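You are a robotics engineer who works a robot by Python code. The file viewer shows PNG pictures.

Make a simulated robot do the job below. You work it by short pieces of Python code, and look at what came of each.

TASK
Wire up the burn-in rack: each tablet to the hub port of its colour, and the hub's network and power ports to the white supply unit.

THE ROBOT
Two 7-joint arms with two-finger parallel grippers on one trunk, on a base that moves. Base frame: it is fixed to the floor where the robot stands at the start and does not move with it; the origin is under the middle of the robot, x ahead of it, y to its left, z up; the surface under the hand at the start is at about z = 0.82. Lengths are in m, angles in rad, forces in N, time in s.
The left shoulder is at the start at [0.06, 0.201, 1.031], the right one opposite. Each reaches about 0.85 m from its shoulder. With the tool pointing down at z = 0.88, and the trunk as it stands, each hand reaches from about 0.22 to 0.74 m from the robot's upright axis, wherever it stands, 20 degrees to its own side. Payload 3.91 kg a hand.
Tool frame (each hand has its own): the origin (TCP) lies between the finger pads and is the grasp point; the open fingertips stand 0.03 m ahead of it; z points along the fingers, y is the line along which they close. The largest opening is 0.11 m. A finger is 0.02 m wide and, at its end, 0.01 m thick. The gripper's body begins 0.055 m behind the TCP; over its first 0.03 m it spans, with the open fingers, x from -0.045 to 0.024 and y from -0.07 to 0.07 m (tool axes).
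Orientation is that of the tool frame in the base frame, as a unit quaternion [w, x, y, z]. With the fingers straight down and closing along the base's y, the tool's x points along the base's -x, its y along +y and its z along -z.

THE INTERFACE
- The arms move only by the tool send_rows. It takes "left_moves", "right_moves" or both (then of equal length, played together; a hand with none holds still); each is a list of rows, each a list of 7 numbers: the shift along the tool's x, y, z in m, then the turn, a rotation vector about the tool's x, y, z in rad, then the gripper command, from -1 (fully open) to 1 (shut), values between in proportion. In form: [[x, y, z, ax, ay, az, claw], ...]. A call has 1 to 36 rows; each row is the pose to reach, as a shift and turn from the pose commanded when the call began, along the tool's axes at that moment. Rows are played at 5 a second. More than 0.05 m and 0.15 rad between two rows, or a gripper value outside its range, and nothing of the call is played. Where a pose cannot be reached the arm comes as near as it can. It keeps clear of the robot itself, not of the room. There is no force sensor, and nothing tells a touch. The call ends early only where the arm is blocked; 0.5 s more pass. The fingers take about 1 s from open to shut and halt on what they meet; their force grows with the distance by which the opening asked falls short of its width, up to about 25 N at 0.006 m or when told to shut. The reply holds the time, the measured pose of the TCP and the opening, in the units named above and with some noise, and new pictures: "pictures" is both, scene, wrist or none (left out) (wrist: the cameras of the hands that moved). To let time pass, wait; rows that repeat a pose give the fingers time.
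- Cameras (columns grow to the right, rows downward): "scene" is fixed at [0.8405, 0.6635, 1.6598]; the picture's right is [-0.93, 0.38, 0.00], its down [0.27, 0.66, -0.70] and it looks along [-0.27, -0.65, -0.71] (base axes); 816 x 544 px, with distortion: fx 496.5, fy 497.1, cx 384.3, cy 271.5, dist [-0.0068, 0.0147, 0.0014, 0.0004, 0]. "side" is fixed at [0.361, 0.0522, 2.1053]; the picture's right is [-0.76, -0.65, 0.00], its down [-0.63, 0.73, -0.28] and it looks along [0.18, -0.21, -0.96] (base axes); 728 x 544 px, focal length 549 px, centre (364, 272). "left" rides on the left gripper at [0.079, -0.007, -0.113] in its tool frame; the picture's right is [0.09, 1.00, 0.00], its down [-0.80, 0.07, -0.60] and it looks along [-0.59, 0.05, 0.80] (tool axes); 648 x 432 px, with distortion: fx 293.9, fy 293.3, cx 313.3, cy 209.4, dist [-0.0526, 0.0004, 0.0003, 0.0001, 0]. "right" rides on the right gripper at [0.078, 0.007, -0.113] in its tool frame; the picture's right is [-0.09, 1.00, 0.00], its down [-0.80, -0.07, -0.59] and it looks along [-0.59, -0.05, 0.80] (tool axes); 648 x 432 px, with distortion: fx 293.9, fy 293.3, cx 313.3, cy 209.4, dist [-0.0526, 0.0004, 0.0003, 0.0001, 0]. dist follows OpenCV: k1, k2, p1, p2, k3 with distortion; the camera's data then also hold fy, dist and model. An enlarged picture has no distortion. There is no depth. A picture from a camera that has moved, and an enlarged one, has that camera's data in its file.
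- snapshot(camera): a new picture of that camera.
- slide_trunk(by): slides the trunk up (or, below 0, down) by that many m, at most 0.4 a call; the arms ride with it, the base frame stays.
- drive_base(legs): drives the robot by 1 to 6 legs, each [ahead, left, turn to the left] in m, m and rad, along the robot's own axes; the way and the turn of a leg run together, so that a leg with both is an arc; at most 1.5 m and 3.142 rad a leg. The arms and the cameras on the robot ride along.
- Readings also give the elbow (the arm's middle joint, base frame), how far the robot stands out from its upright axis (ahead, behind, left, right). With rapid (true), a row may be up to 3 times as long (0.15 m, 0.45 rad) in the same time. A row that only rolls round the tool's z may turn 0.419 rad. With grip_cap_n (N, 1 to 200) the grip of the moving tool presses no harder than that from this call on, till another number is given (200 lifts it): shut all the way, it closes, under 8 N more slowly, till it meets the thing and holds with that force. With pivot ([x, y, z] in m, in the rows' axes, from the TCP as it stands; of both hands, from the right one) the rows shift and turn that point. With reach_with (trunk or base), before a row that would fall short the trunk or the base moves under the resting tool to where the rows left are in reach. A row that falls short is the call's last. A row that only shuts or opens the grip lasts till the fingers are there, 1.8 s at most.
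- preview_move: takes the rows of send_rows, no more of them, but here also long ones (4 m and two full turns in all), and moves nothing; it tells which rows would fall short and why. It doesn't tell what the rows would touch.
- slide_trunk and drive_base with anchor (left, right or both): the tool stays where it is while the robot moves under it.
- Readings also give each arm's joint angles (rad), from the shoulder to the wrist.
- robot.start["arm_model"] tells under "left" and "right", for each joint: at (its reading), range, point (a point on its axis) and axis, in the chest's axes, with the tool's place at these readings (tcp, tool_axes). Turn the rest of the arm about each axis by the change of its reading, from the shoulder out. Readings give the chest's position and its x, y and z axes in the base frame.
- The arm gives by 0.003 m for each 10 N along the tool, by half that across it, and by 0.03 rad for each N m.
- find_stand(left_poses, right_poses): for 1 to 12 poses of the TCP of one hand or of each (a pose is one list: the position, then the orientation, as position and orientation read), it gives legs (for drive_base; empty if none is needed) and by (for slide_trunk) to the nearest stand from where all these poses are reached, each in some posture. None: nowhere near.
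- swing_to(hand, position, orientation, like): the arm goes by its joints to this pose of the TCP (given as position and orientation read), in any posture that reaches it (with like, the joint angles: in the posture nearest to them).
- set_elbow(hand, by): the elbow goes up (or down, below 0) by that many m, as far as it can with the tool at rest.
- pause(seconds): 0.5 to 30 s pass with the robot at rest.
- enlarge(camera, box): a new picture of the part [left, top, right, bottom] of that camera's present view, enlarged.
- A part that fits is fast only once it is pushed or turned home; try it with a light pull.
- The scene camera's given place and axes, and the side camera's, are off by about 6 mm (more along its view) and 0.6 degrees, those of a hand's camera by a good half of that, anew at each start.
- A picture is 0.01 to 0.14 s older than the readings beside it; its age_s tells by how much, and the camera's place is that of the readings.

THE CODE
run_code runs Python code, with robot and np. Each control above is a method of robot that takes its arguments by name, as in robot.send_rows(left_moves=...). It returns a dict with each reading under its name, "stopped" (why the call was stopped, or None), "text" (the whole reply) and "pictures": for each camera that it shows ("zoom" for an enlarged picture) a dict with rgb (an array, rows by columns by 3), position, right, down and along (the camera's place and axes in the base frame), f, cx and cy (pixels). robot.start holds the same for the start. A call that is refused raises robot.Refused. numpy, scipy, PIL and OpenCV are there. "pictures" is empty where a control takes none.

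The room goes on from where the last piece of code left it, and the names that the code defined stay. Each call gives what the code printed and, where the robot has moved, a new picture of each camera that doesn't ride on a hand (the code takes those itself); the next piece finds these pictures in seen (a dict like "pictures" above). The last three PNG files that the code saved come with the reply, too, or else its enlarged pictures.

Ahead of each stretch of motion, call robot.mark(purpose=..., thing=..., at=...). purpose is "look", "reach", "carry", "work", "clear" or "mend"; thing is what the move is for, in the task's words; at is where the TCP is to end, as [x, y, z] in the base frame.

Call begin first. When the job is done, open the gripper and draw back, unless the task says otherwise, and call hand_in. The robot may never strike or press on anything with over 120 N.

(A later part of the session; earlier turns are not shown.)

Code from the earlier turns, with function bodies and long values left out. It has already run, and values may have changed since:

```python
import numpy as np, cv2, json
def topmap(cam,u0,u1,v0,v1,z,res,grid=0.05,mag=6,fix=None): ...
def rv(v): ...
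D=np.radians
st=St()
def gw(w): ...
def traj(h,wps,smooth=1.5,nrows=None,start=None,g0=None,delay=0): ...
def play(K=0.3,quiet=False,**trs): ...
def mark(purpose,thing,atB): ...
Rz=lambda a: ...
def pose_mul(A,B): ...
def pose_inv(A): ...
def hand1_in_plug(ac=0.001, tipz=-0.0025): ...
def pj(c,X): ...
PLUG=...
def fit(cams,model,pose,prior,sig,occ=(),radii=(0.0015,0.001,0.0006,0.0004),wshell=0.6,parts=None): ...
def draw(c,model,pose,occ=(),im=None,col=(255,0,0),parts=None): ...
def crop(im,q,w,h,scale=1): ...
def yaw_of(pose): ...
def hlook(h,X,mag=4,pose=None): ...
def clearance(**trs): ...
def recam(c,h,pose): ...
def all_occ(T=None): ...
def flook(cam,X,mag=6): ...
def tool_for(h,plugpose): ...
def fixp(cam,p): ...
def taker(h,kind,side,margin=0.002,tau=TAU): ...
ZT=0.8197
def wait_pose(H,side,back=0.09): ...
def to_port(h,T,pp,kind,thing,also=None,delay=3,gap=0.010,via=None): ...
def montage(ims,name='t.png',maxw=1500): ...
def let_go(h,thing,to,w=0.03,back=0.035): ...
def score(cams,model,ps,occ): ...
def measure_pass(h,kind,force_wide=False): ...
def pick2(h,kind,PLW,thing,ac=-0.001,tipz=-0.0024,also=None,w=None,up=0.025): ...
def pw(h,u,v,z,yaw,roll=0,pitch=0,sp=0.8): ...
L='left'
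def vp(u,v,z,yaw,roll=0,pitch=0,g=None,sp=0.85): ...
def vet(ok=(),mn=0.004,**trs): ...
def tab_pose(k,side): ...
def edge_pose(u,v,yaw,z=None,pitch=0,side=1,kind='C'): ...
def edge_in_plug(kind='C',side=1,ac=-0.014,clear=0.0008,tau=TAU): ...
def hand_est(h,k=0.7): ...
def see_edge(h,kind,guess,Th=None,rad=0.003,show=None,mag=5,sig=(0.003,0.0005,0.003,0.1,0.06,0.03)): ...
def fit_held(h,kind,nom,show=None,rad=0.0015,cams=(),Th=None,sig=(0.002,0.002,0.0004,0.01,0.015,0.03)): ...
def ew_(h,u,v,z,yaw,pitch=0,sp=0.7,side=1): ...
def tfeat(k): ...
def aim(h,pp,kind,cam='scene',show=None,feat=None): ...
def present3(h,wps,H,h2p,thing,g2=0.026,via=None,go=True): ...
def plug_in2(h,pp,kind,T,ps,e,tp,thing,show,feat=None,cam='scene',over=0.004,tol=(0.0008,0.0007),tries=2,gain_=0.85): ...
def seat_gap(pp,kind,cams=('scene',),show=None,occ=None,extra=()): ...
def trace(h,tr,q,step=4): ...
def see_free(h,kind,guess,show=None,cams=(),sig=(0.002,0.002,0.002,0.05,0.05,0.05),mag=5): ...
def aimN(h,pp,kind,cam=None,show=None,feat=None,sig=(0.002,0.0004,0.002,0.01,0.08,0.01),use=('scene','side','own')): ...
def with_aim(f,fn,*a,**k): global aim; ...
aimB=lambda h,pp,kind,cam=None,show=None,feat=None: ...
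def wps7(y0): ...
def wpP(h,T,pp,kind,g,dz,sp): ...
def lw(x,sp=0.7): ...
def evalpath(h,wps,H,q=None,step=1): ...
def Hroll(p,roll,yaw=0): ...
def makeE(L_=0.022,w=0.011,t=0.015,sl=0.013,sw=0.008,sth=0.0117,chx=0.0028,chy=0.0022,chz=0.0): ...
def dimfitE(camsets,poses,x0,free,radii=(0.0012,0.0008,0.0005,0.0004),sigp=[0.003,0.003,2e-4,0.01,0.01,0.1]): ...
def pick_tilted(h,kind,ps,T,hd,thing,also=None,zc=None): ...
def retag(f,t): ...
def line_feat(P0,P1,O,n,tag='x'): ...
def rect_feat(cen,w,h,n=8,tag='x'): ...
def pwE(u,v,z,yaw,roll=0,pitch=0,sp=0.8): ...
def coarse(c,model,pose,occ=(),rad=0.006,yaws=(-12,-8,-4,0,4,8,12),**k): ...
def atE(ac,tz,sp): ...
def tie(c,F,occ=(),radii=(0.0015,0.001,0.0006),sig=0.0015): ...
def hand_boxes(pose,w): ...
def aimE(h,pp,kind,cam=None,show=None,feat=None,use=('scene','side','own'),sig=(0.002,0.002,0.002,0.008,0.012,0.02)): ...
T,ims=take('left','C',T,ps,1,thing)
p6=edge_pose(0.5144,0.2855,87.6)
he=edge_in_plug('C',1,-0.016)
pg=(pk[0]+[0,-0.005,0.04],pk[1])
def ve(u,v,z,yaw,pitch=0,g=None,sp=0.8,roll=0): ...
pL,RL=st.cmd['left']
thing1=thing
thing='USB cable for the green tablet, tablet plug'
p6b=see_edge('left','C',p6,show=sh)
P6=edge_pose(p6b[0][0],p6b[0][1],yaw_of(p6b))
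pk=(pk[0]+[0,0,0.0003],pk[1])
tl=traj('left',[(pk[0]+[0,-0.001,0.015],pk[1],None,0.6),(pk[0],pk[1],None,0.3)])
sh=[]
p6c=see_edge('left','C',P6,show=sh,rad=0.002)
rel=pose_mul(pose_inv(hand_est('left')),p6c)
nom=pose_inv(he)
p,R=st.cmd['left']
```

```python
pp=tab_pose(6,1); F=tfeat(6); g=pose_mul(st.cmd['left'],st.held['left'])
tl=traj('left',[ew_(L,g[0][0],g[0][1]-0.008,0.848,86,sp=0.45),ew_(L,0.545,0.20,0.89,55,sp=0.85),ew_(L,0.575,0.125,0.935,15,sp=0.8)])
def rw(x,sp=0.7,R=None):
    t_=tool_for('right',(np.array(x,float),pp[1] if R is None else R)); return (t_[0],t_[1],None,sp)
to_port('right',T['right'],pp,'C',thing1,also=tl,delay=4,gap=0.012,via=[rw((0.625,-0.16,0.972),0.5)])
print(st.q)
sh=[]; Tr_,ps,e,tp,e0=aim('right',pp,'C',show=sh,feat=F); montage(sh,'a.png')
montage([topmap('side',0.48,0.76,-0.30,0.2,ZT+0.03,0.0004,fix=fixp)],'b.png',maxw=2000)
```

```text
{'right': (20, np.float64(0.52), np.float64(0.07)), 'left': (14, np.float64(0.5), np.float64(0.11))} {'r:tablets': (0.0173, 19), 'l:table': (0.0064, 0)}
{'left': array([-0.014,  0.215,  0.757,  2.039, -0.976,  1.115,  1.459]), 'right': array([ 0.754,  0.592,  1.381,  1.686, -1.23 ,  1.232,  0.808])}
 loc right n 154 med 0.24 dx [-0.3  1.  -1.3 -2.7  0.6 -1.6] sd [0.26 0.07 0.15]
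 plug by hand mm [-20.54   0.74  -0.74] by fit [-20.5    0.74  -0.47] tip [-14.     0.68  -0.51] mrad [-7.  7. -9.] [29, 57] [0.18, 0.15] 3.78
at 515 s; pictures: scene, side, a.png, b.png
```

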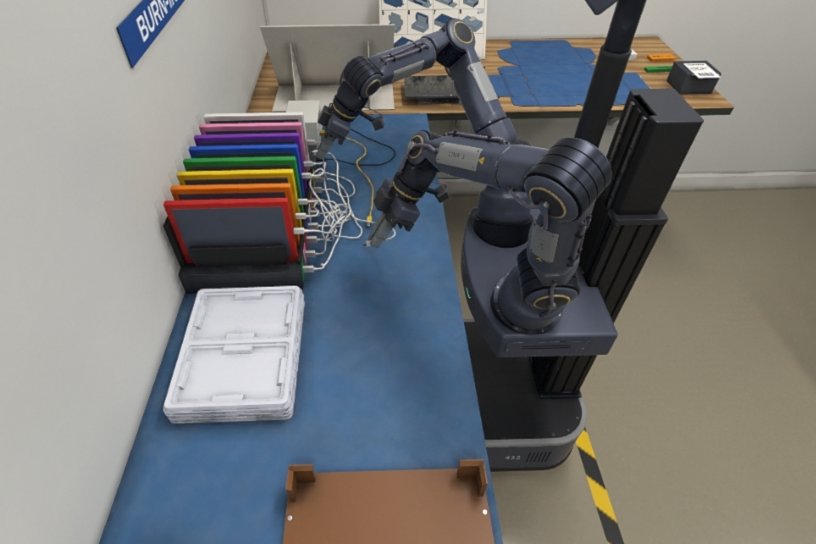

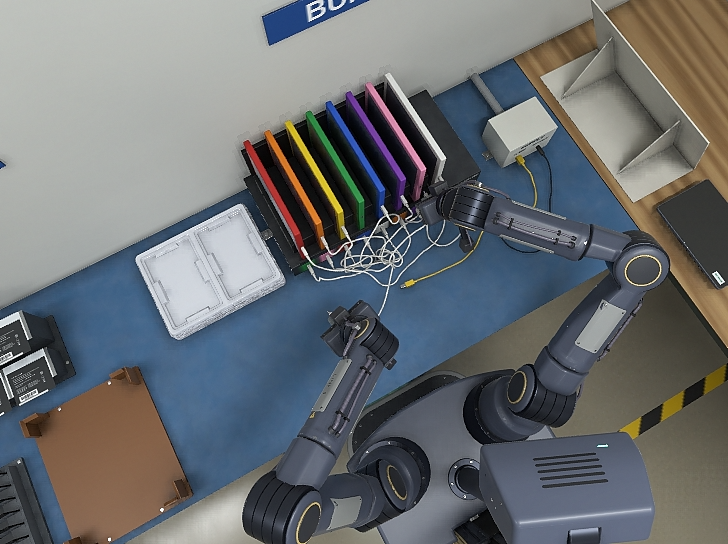

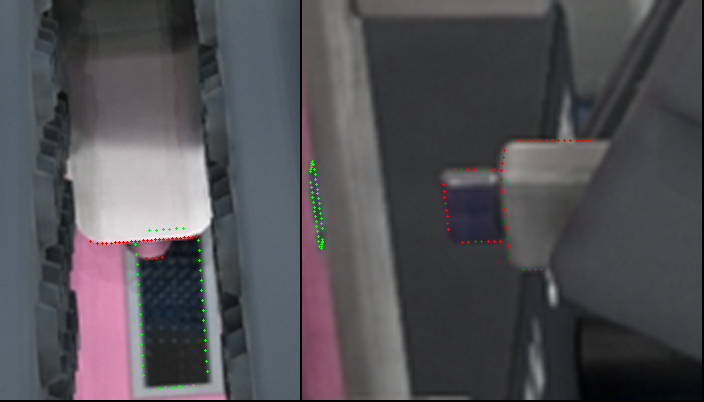

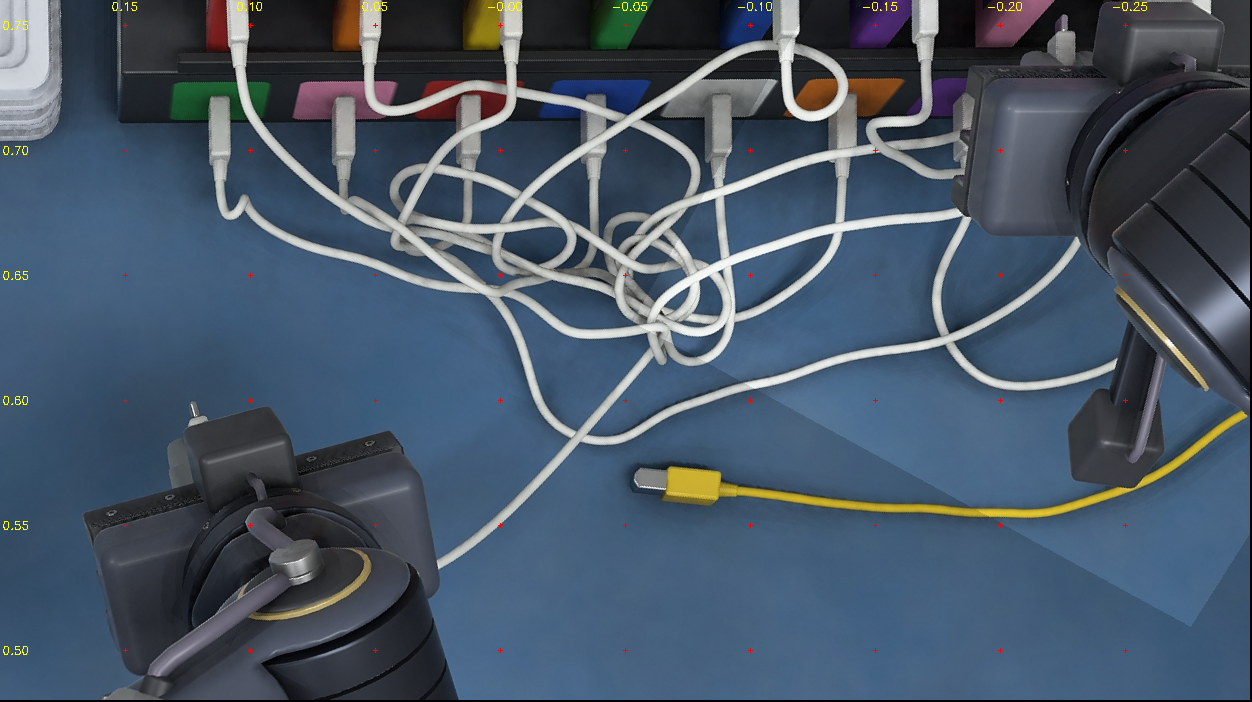

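```python
sh=[]; res=plug_in2('right',pp,'C',Tr_,ps,e,tp,thing1,sh,feat=F); print(res); 
print(seat_gap(pp,'C',show=sh)); montage(sh)
for t,cmd,meas,r in st.log[-4:]: print(round(t,1),np.round((cmd['right'][0]-st.cmd['right'][0])*1e3,2),np.round((meas['right'][0]-st.cmd['right'][0])*1e3,2))
```

```text
loc right n 144 med 0.25 dx [ 0.5  1.5 -0.3 -2.2  0.9 -1.2] sd [0.22 0.12 0.12]
 plug by hand mm [-7.93 -0.81  0.34] by fit [-8.01 -0.79  0.42] tip [-1.51 -0.79  0.37] mrad [-6.  6. -1.] [29, 57] [0.25, 0.27] 3.79
 loc right n 135 med 0.24 dx [-4.6  1.5 -0.3 -4.9 12.  -0.9] sd [0.23 0.19 0.12]
 pushed: by hand [ 0.18 -0.12  0.13] width 0.0058
 loc right n 137 med 0.25 dx [ 1.3  1.2 -0.5 -3.3 -1.7 -1.5] sd [0.22 0.19 0.13]
 plug by hand mm [-0.31 -0.13 -0.17] by fit [-0.44 -0.14 -0.1 ] tip [ 6.06 -0.08 -0.15] mrad [-8.  7. 10.] [27, 30] [0.25, 0.1] 3.39
seated True
True
(array([-0.39, -0.16, -0.1 ]), array([-0.,  0.,  0.]), [33], [0.04])
514.5 [-18.71  -0.31  -0.1 ] [-19.21   0.25  -1.29]
515.6 [-6.91  0.19  0.48] [-6.38  1.71 -0.39]
517.1 [6.3  0.04 0.  ] [ 3.53  1.52 -0.39]
517.7 [0. 0. 0.] [ 3.1   1.25 -0.79]
at 518 s; pictures: scene, side, t.png
```

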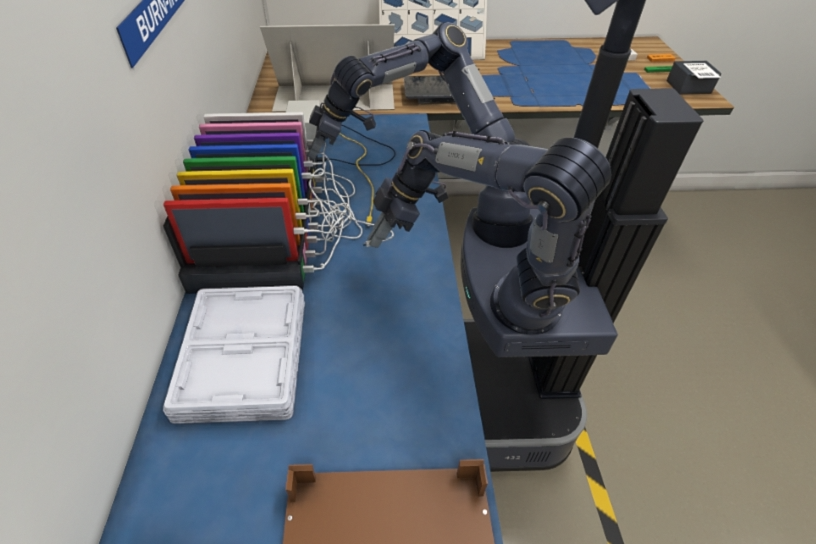

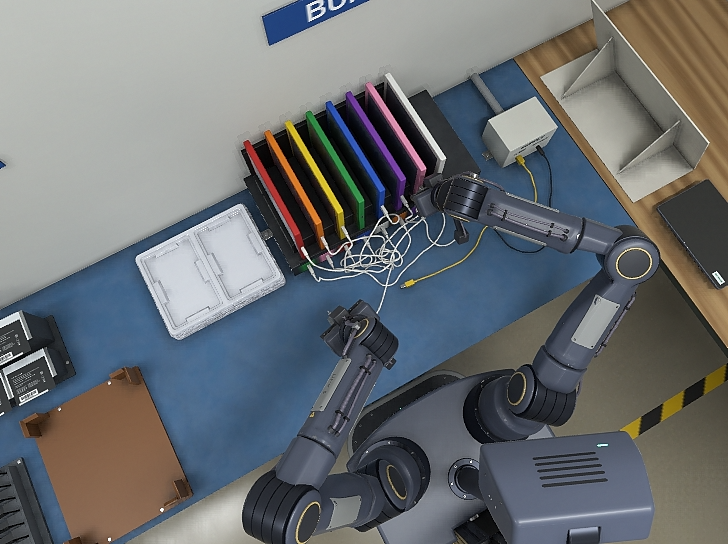

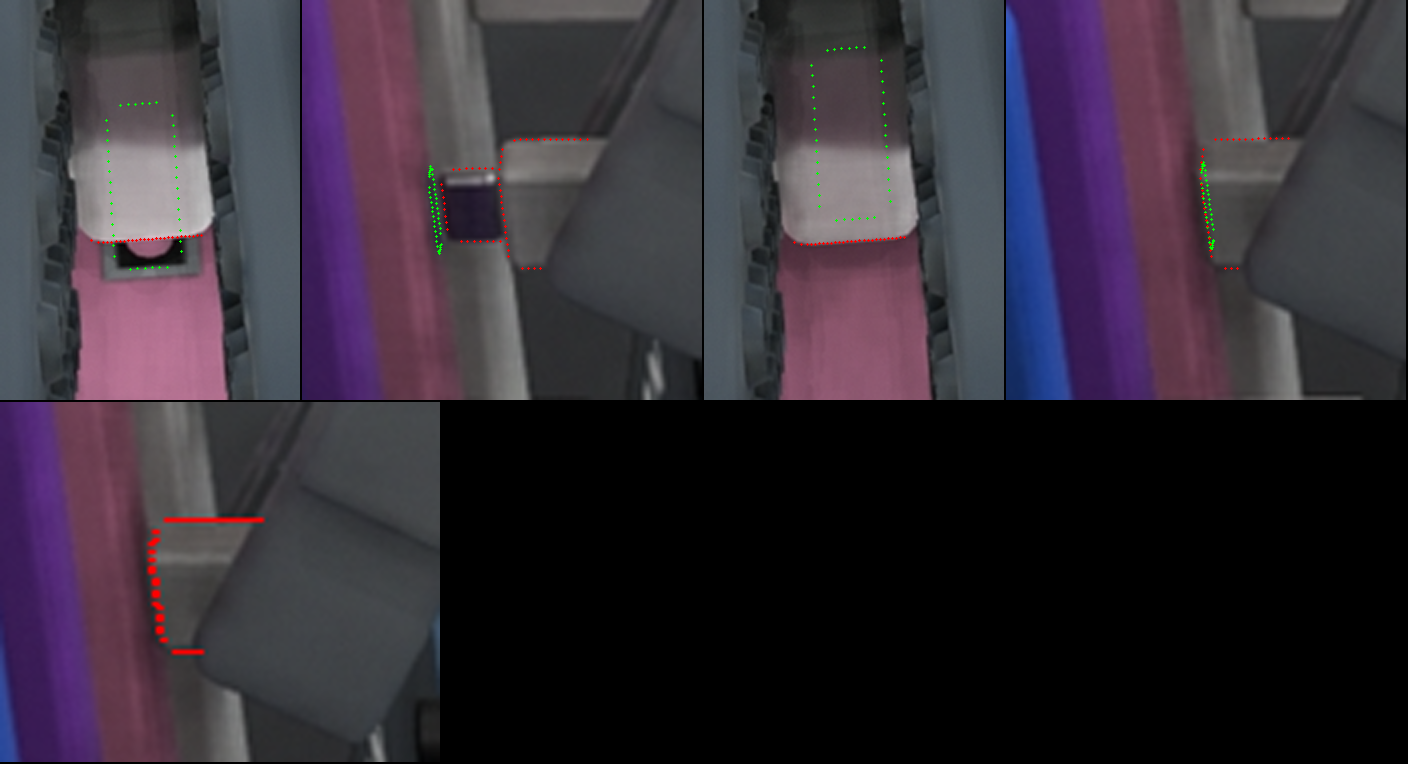

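```python
m=PLUG['E']; X0=np.array([0.570,-0.066,0.827]); cs=[flook(k,X0) for k in ('side','scene')]
for c in cs: c['step']=2
out=[]
for rl in (0,20,-20,45,-45,90):
    g=(X0,Rz(88)@rv([D(rl),0,0])); g=coarse(cs[0],m,g,rad=0.006,yaws=(0,)); ps_,info=fit(cs,m,g,g,[0.003,0.003,0.002,0.3,0.1,0.1],all_occ(),wshell=1.0); out.append((score(cs,m,ps_,all_occ()),ps_,info))
    print(rl,round(out[-1][0],2),np.round(ps_[0],4),'yaw %.1f pitch %.1f roll %.1f'%(yaw_of(ps_),-np.degrees(np.arcsin(ps_[1][2,0])),np.degrees(np.arctan2(ps_[1][2,1],ps_[1][2,2]))),info['med'])
pY=max(out,key=lambda t:t[0])[1]; montage([crop(draw(c,m,pY),pj(c,pY[0]-pY[1][:,0]*0.005)[0],170,170,3) for c in cs])
HY=Hroll([0.575,-0.185,0.96],-55); wp_=wait_pose(HY,1,0.09)
p,R=st.cmd['right']; wr=[(p-R[:,2]*0.04+[-0.07,-0.02,0.01],R,None,0.8),(wp_[0]+[0,-0.02,0.01],wp_[1],gw(0.03),0.8)]
tr0=traj('right',[(p-R[:,2]*0.04,R,None,0.8)]+wr,g0=gw(0.026)); print(vet(right=tr0))
```

```text
0 3.5 [ 0.5711 -0.0697  0.8275] yaw 84.1 pitch -1.6 roll -0.5 [0.23, 0.35]
20 3.53 [ 0.5711 -0.0696  0.8275] yaw 84.1 pitch -1.6 roll -0.4 [0.24, 0.31]
-20 2.63 [ 0.5711 -0.0692  0.8282] yaw 83.8 pitch 1.5 roll -23.0 [0.2, 0.66]
45 1.91 [ 0.5692 -0.07    0.8275] yaw 84.5 pitch 1.4 roll 37.1 [0.28, 0.89]
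-45 2.77 [ 0.5721 -0.0695  0.8284] yaw 83.3 pitch 3.2 roll -37.0 [0.27, 0.44]
90 2.29 [ 0.5703 -0.0689  0.8301] yaw 85.7 pitch -1.6 roll 78.1 [0.52, 0.99]
  {'right': (11, 0.0, 0.19, 0.21, array([ 1.85,  0.83,  2.38,  1.93, -0.64,  1.26,  0.63]))} {'r:tablets': (0.0038, 0)} {'right': {}} every row is in reach
True
at 518 s; pictures: scene, side, t.png
```

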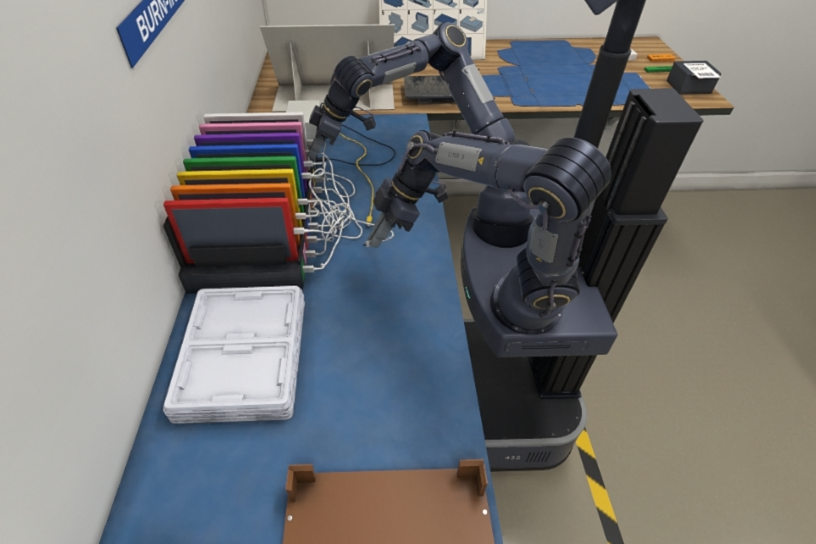

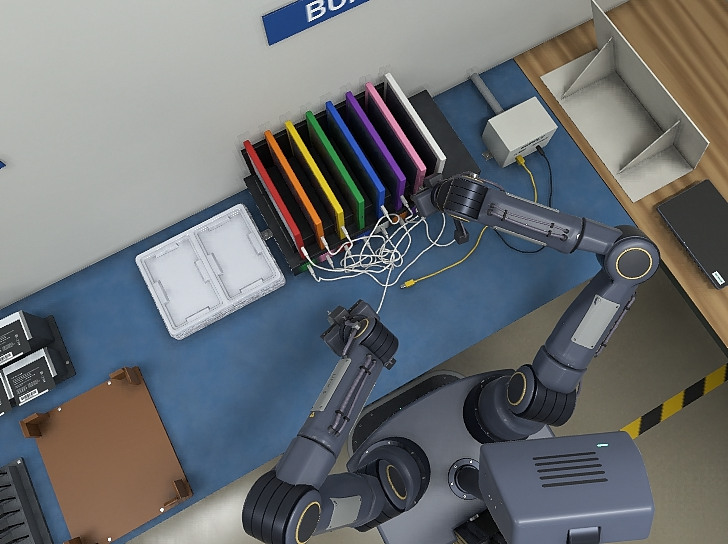

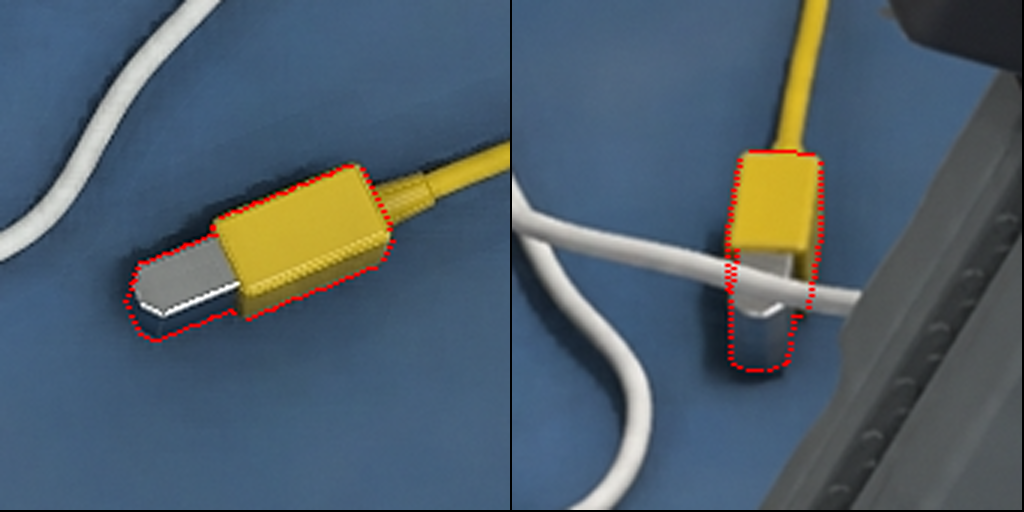

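```python
HY=Hroll([0.59,-0.175,0.97],-55); wp_=wait_pose(HY,1,0.09)
wr=[(p-R[:,2]*0.04+[-0.06,-0.02,0.01],R,None,0.8),(wp_[0]+[0,-0.025,0.01],wp_[1],gw(0.03),0.8)]
ppP=pp; pp=tab_pose(3,1); F=tfeat(3)
tr=let_go('right',thing1,wr,w=0.026,back=0.04)
Tq=(st.cmd['left'][0]+np.array([-0.0005,0.001,0]),st.cmd['left'][1])
to_port('left',Tq,pp,'C',thing,also=tr,delay=2,gap=0.012,via=[ew_(L,0.625,0.06,0.965,5),ew_(L,0.655,-0.02,0.968,0,sp=0.6)])
print(st.q)
sh=[]; Tl,ps,e,tp,e0=aim('left',pp,'C',show=sh,feat=F); print(seat_gap(ppP,'C',cams=('side',),show=sh)); montage(sh,'a.png')
```

```text
{'left': (13, np.float64(0.62), np.float64(0.09)), 'right': (11, np.float64(0.23), np.float64(0.2))} {'l:tablets': (0.0171, 12), 'r:tablets': (0.0036, 0)}
{'left': array([-0.305,  0.77 ,  0.726,  1.349, -1.168,  1.304,  1.189]), 'right': array([ 1.67 ,  0.883,  2.372,  1.888, -0.761,  1.342,  0.759])}
 loc left n 117 med 0.28 dx [-1.7  0.3  0.1 -0.2 -0.   0.6] sd [0.26 0.24 0.13]
 plug by hand mm [-19.67  -0.05  -0.71] by fit [-20.49  -0.41  -0.92] tip [-13.99  -0.37  -0.91] mrad [-0. -1.  6.] [15, 57] [0.53, 0.29] 3.86
(array([-1.25, -0.07, -0.2 ]), array([-9.,  4., -4.]), [80], [0.25])
at 522 s; pictures: scene, side, a.png
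```

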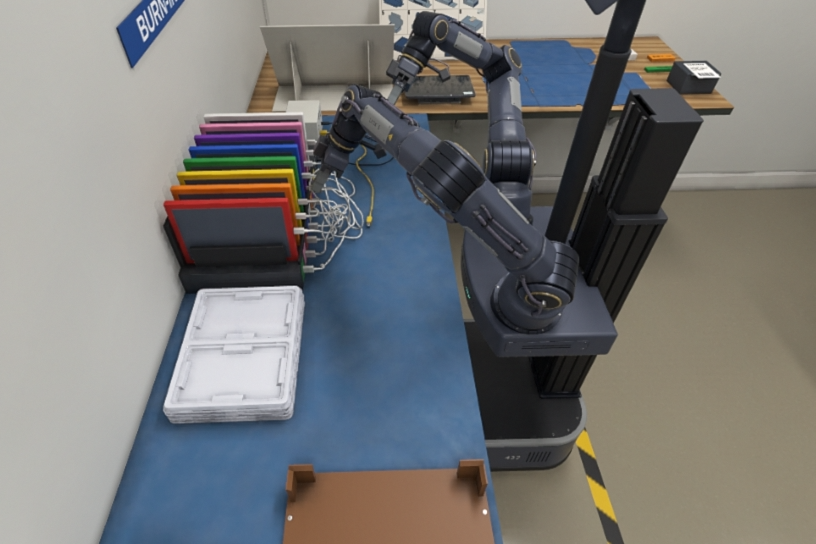

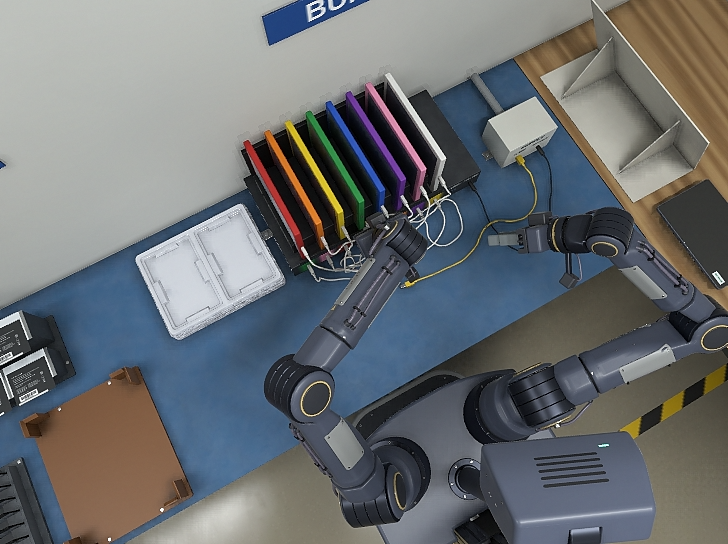

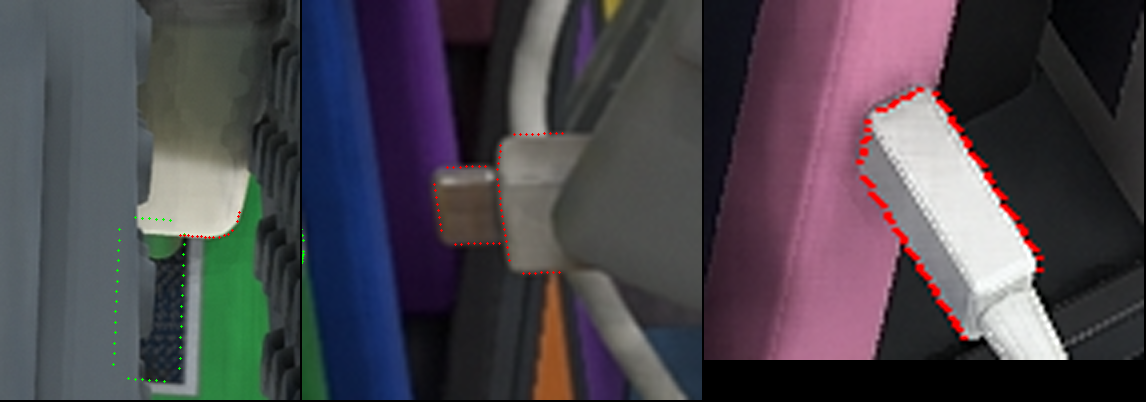

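```python
sh=[]; res=plug_in2('left',pp,'C',Tl,ps,e,tp,thing,sh,feat=F); print(res); 
print(seat_gap(pp,'C',show=sh)); montage(sh,'a.png')
for t,cmd,meas,r in st.log[-4:]: print(round(t,1),np.round((cmd['left'][0]-st.cmd['left'][0])*1e3,2),np.round((meas['left'][0]-st.cmd['left'][0])*1e3,2))
sh=[]
for k in (0,1,2,4,5,6,7): print(k,seat_gap(tab_pose(k,1),'C',cams=('side',),show=sh))
montage(sh,'b.png',maxw=1800)
```

```text
loc left n 149 med 0.24 dx [-0.9 -0.1 -0.3  0.9  0.3  0.6] sd [0.18 0.17 0.09]
 plug by hand mm [-7.91  0.21 -0.38] by fit [-7.78  0.45 -0.42] tip [-1.29  0.69 -0.41] mrad [ 1. -1. 36.] [17, 57] [0.5, 0.44] 3.89
 loc left n 157 med 0.23 dx [-6.  -0.8  0.1  2.4 12.4 -0.7] sd [0.17 0.14 0.09]
 pushed: by hand [ 0.08 -0.09 -0.84] width 0.0061
 loc left n 151 med 0.23 dx [ 0.3 -0.2 -0.2  0.1 -1.6  0.9] sd [0.17 0.16 0.09]
 plug by hand mm [ 0.11 -0.04 -0.2 ] by fit [-0.05 -0.14 -0.32] tip [ 6.45  0.05 -0.32] mrad [ 0.  0. 30.] [18, 34] [0.55, 0.23] 4.0
seated True
True
(array([-0.11, -0.2 , -0.14]), array([-0.,  0., -1.]), [36], [0.22])
521.4 [-18.47  -1.13  -0.1 ] [-18.52  -1.01  -0.59]
523.5 [-6.68 -0.29 -0.41] [-8.38 -1.22 -0.79]
524.9 [6.3  0.04 0.  ] [ 1.28 -0.75  0.61]
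525.7 [0. 0. 0.] [ 0.65 -0.78  0.61]
0 (array([-0.88, -0.02, -0.64]), array([  2., -17.,   3.]), [82], [0.26])
1 (array([-0.36,  0.05,  0.58]), array([-4., 10., -2.]), [82], [0.26])
2 (array([-0.44, -0.03, -0.3 ]), array([-8., -1.,  1.]), [81], [0.25])
4 (array([-0.5,  0. , -0. ]), array([0., 0., 0.]), [], [])
5 (array([-0.35, -0.19, -0.78]), array([-9., -2.,  3.]), [80], [0.25])
6 (array([-1.27, -0.04, -0.16]), array([-6.,  1.,  0.]), [79], [0.24])
7 (array([-0.58,  0.1 ,  0.33]), array([-5.,  4., -4.]), [74], [0.24])
at 526 s; pictures: scene, side, a.png, b.png
```

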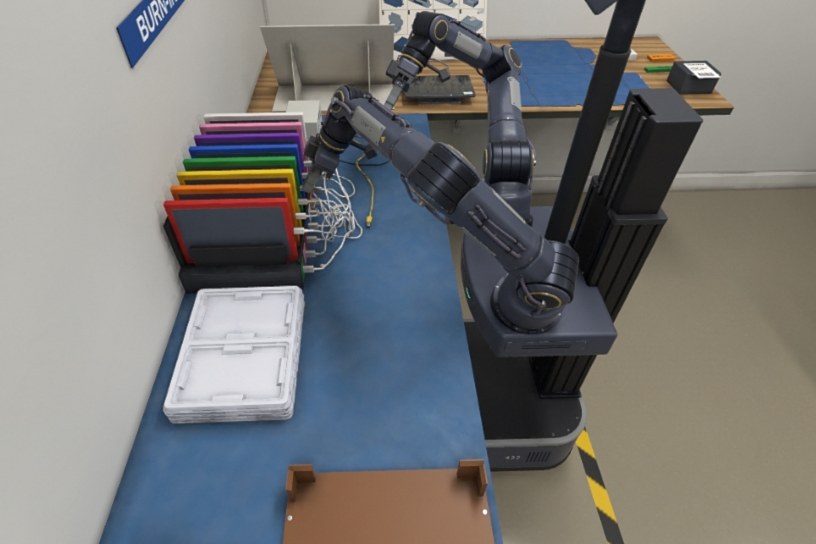

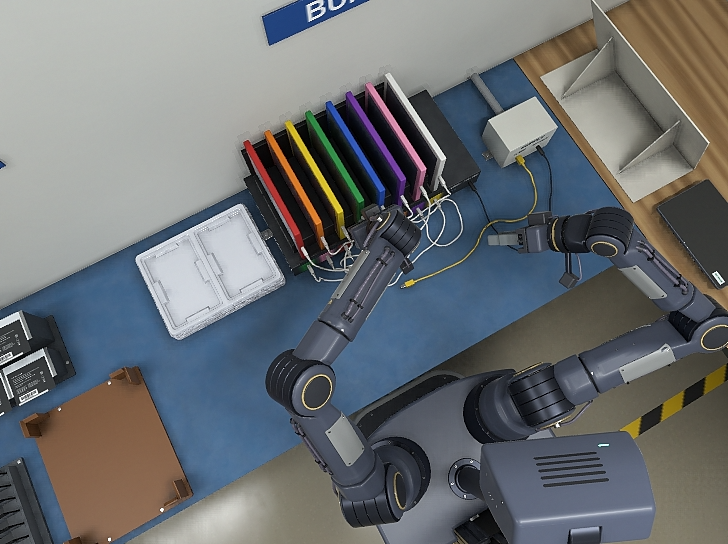

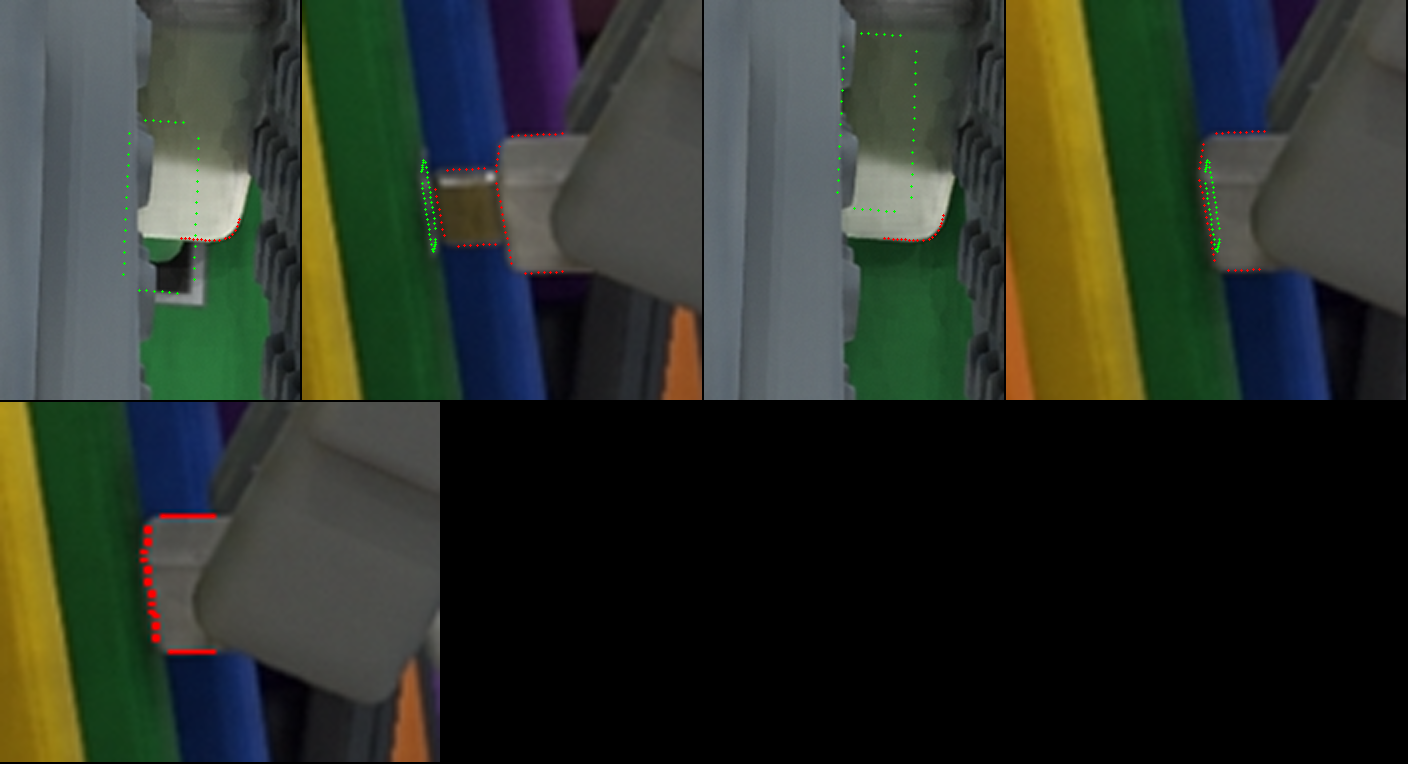

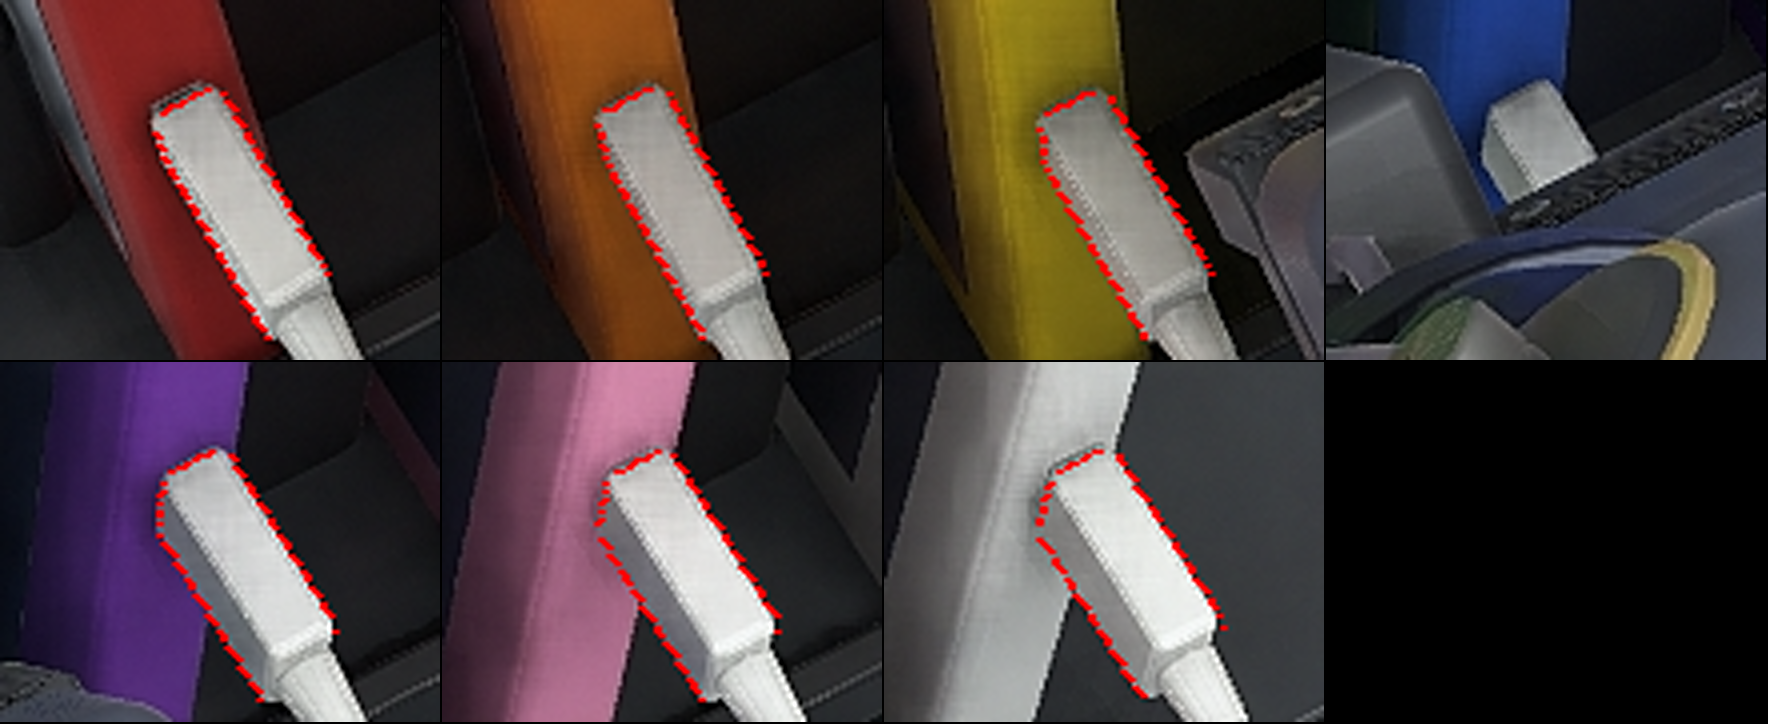

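```python
PY=(np.r_[pY[0][:2],ZT+0.007],Rz(yaw_of(pY))); gY=pose_mul(PY,hand1_in_plug(-0.0015,-0.003)); pg=(gY[0]+[-0.004,0,0.05],gY[1])
p,R=st.cmd['left']; wl=[vp(0.61,-0.04,1.0,20,0,-18),vp(0.565,-0.06,0.94,60,0,-4),(pg[0],pg[1],gw(0.019),0.7)]
tl0=traj('left',[(p-R[:,2]*0.04,R,None,0.8)]+wl,g0=gw(0.026)); assert vet(left=tl0); trace('left',tl0,st.q['left'],4)
tl=let_go('left',thing,wl,w=0.026,back=0.04); thing='network cable, plug for the hub'
mark('reach',thing,gY[0]); play(K=0.15,left=tl)
Th=hand_est('left'); occ=all_occ({**st.cmd,'left':Th}); c=recam(hlook('left',PY[0]-PY[1][:,0]*0.005,4.5),'left',Th); c['step']=2
g=coarse(c,m,PY,occ,rad=0.005,yaws=(-4,0,4)); pY2,info=fit([c],m,g,g,[0.003,0.003,0.0004,0.05,0.05,0.08],occ); print(pY2[0],yaw_of(pY2),info)
montage([draw(c,m,pY2,occ),hlook('left',PY[0],1.6)['rgb']],'a.png')
sh=[]
for k in range(8): print(k,seat_gap(tab_pose(k,1),'C',show=sh))
montage(sh,'b.png',maxw=1800)
```

```text
{'left': (18, 0.0, 0.38, 0.11, array([-0.42,  0.84,  0.56,  1.41, -0.64,  1.35,  2.6 ]))} {'l:tablets': (0.0038, 0)} {'left': {}} every row is in reach
   0 [-0.31  0.79  0.71  1.27 -1.16  1.32  1.13] [0.44 0.23 1.18] 0.0
   4 [-0.42  0.74  0.72  1.25 -0.98  1.57  1.41] [0.42 0.22 1.2 ] 0.0
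   8 [-0.44  0.77  0.68  1.26 -0.82  1.62  1.83] [0.42 0.21 1.19] 0.0
   12 [-0.43  0.8   0.64  1.32 -0.68  1.53  2.24] [0.43 0.21 1.19] 0.0
   16 [-0.42  0.83  0.56  1.4  -0.65  1.36  2.57] [0.44 0.2  1.18] 0.0
   17 [-0.42  0.84  0.56  1.41 -0.64  1.35  2.6 ] [0.44 0.2  1.18] 0.0
t=530.7 left at [ 0.5664 -0.0712  0.9047] err mm [-0.6 -0.1  1. ] mrad [ 5.1 -6.5 -3.5] w 0.0188 q [-0.43  0.83  0.55  1.41 -0.64  1.34  2.6 ]
[ 0.5715 -0.071   0.827 ] 84.1514069731705 {'n': [278], 'med': [0.61], 'sd': array([ 0.18,  0.03,  0.31,  5.63, 12.67,  2.07])}
0 (array([-0.71, -0.1 , -0.08]), array([-3., -1., -3.]), [96], [0.26])
1 (array([-0.34,  0.29,  0.26]), array([ -4.,   3., -11.]), [93], [0.5])
2 (array([-0.49, -0.07, -0.09]), array([-2., -1.,  4.]), [91], [0.24])
3 (array([-0.49, -0.21, -0.19]), array([-1., -1.,  7.]), [88], [0.24])
4 (array([-0.41, -0.11, -0.1 ]), array([-1., -1.,  4.]), [86], [0.25])
5 (array([-0.47, -0.25, -0.21]), array([-2., -1.,  7.]), [84], [0.49])
6 (array([-1.27, -0.11, -0.11]), array([-2., -1.,  7.]), [82], [0.5])
7 (array([-0.53,  0.03,  0.03]), array([-1.,  1., -7.]), [79], [0.27])
at 531 s; pictures: scene, side, a.png, b.png
```

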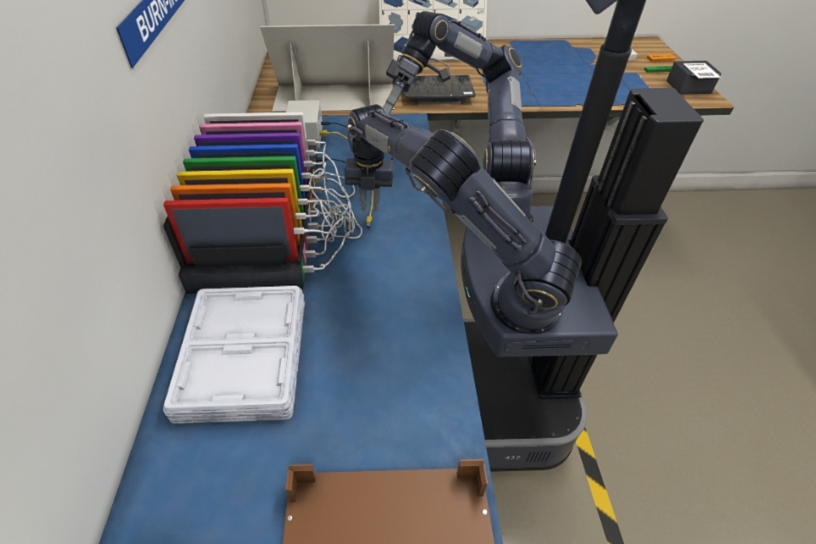

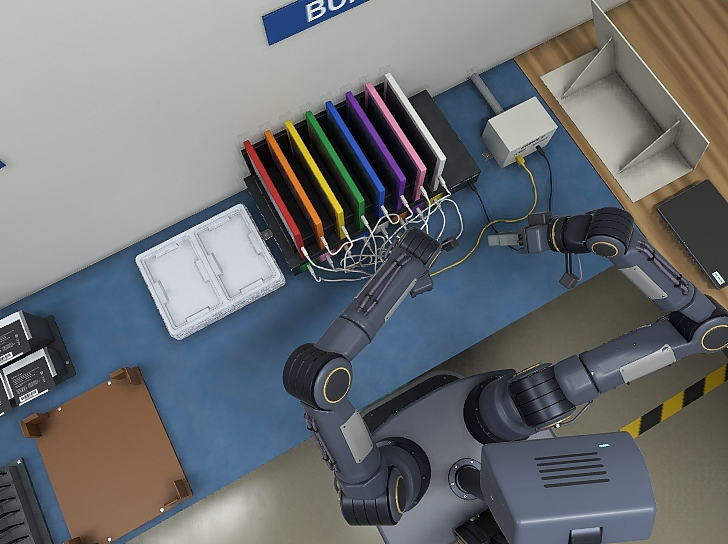

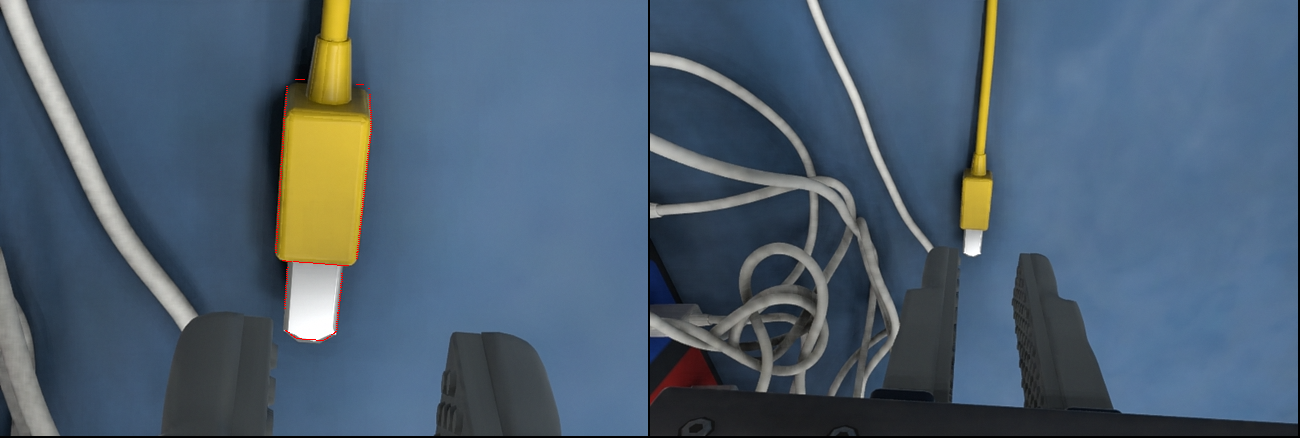

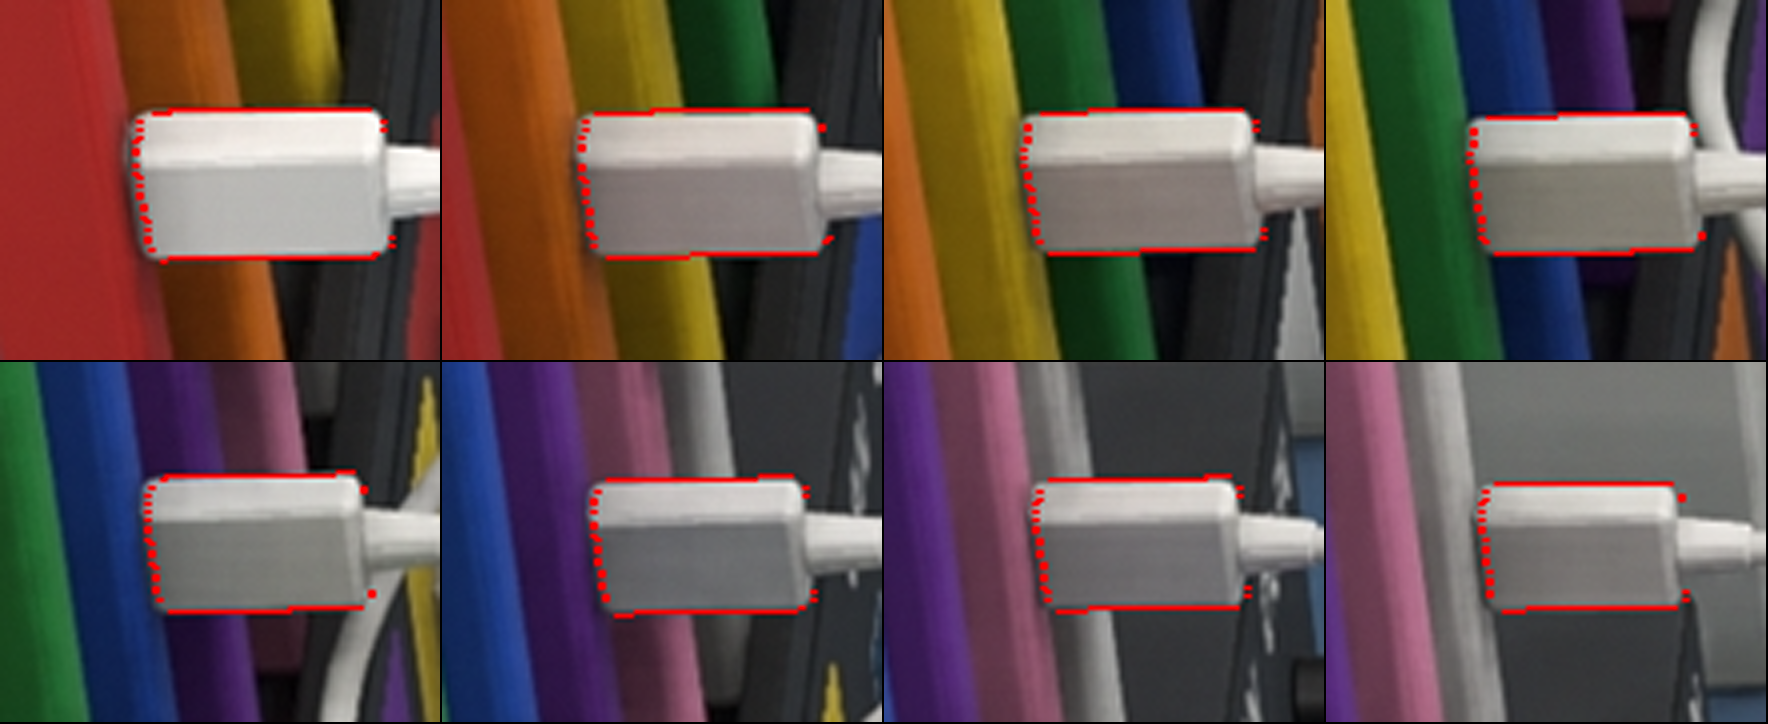

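```python
PY=(np.r_[pY2[0][:2],ZT+0.007],Rz(yaw_of(pY2)))
im=pick2('left','E',PY,thing,ac=-0.0015,tipz=-0.0027); montage([im])
g=pose_mul(st.cmd['left'],st.held['left']); h2p=taker('left','E',1)
wps=[pw(L,g[0][0]-0.003,g[0][1]-0.002,0.85,84,sp=0.45),pw(L,0.56,-0.095,0.91,55,-8),pw(L,0.57,-0.14,0.955,20,-32)]
trs=present3('left',wps,HY,h2p,thing,g2=0.03,go=False); _=trace('left',trs['left'],st.q['left'],4)
```

```text
{'l:table': (0.0041, 4)}
 before closing, in tool [-2.5 -0.7 28.7] [166] [0.29] meas-cmd [-1.1  1.   0.5]
 in tool [-2.3399  0.     28.5921] mrad [-18.  32.  -1.] [96] [0.26] w 0.0109
  {'left': (21, 0.0, 0.38, 0.1, array([ 0.12,  1.02,  1.23,  1.55, -0.71,  0.73,  1.1 ])), 'right': (22, 0.0, 0.22, 0.06, array([ 1.78,  0.62,  2.17,  2.03, -0.57,  0.93,  0.61]))} {'hands': (0.0164, 21), 'l:table': (0.0099, 0)} {'left': {}, 'right': {}} every row is in reach
   0 [-0.4   0.89  0.53  1.45 -0.69  1.25  2.62] [0.45 0.2  1.16] 0.0
   4 [-0.41  0.82  0.62  1.44 -0.71  1.31  2.39] [0.44 0.21 1.18] 0.0
   8 [-0.36  0.76  0.74  1.49 -0.77  1.21  2.08] [0.43 0.23 1.19] 0.0
   12 [-0.21  0.73  0.89  1.56 -0.79  1.    1.76] [0.43 0.26 1.18] 0.0
   16 [-0.02  0.83  1.07  1.59 -0.75  0.8   1.41] [0.46 0.3  1.15] 0.0
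   20 [ 0.12  1.02  1.23  1.55 -0.71  0.73  1.1 ] [0.49 0.31 1.09] 0.0
at 533 s; pictures: scene, side, t.png
```

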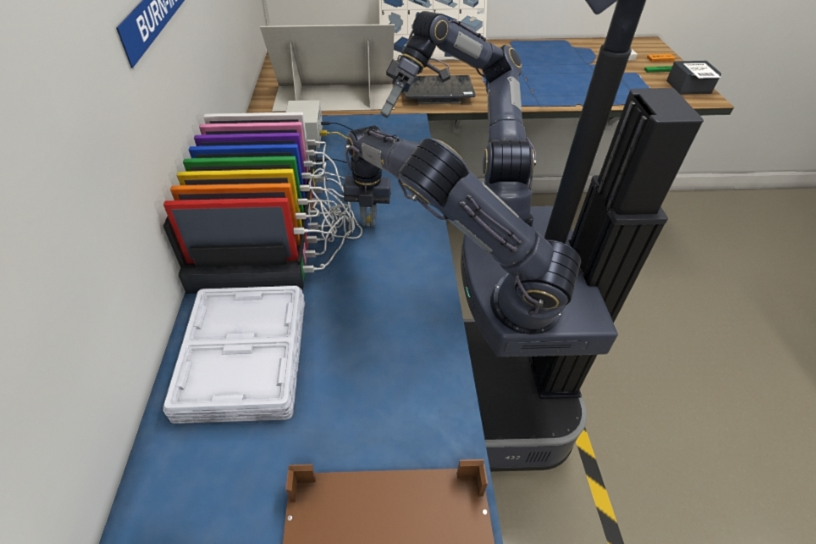

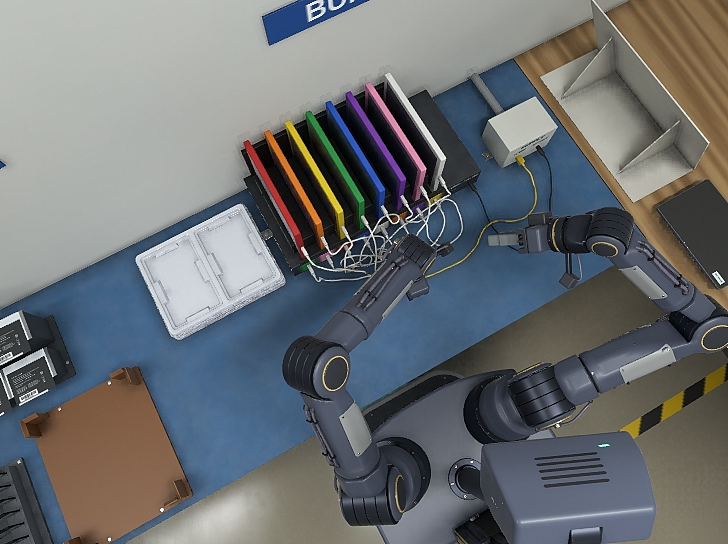

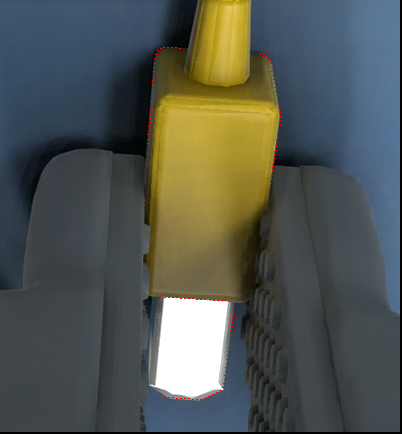

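```python
present3('left',wps,HY,h2p,thing,g2=0.03); print(st.q)
T,ps,ims=measure_pass('left','E'); print(st.passok); montage(ims)
```

```text
{'left': (21, 0.0, 0.38, 0.1, array([ 0.12,  1.02,  1.23,  1.55, -0.71,  0.73,  1.1 ])), 'right': (22, 0.0, 0.22, 0.06, array([ 1.78,  0.62,  2.17,  2.03, -0.57,  0.93,  0.61]))} {'hands': (0.0164, 21), 'l:table': (0.0099, 0)} {'left': {}, 'right': {}} every row is in reach
{'left': array([ 0.119,  1.012,  1.234,  1.564, -0.724,  0.717,  1.115]), 'right': array([ 1.569,  0.84 ,  2.196,  2.039, -0.857,  1.112,  0.869])}
 loc right n 266 med 0.24 dx [ 0.1  1.3 -0.8  3.3  0.6  4.3] sd [0.39 0.3  0.48]
 plug [ 0.5887 -0.174   0.9695] shift in grip mm [-0.4 -0.2  0.4] mrad [-2. 12. 12.] hand offset [ 0.1  1.2 -0.8] {'n': [123, 65, 62], 'med': [0.58, 0.26, 0.37], 'score': np.float64(3.97), 's2': np.float64(1.69)}
True
at 538 s; pictures: scene, side, t.png
```

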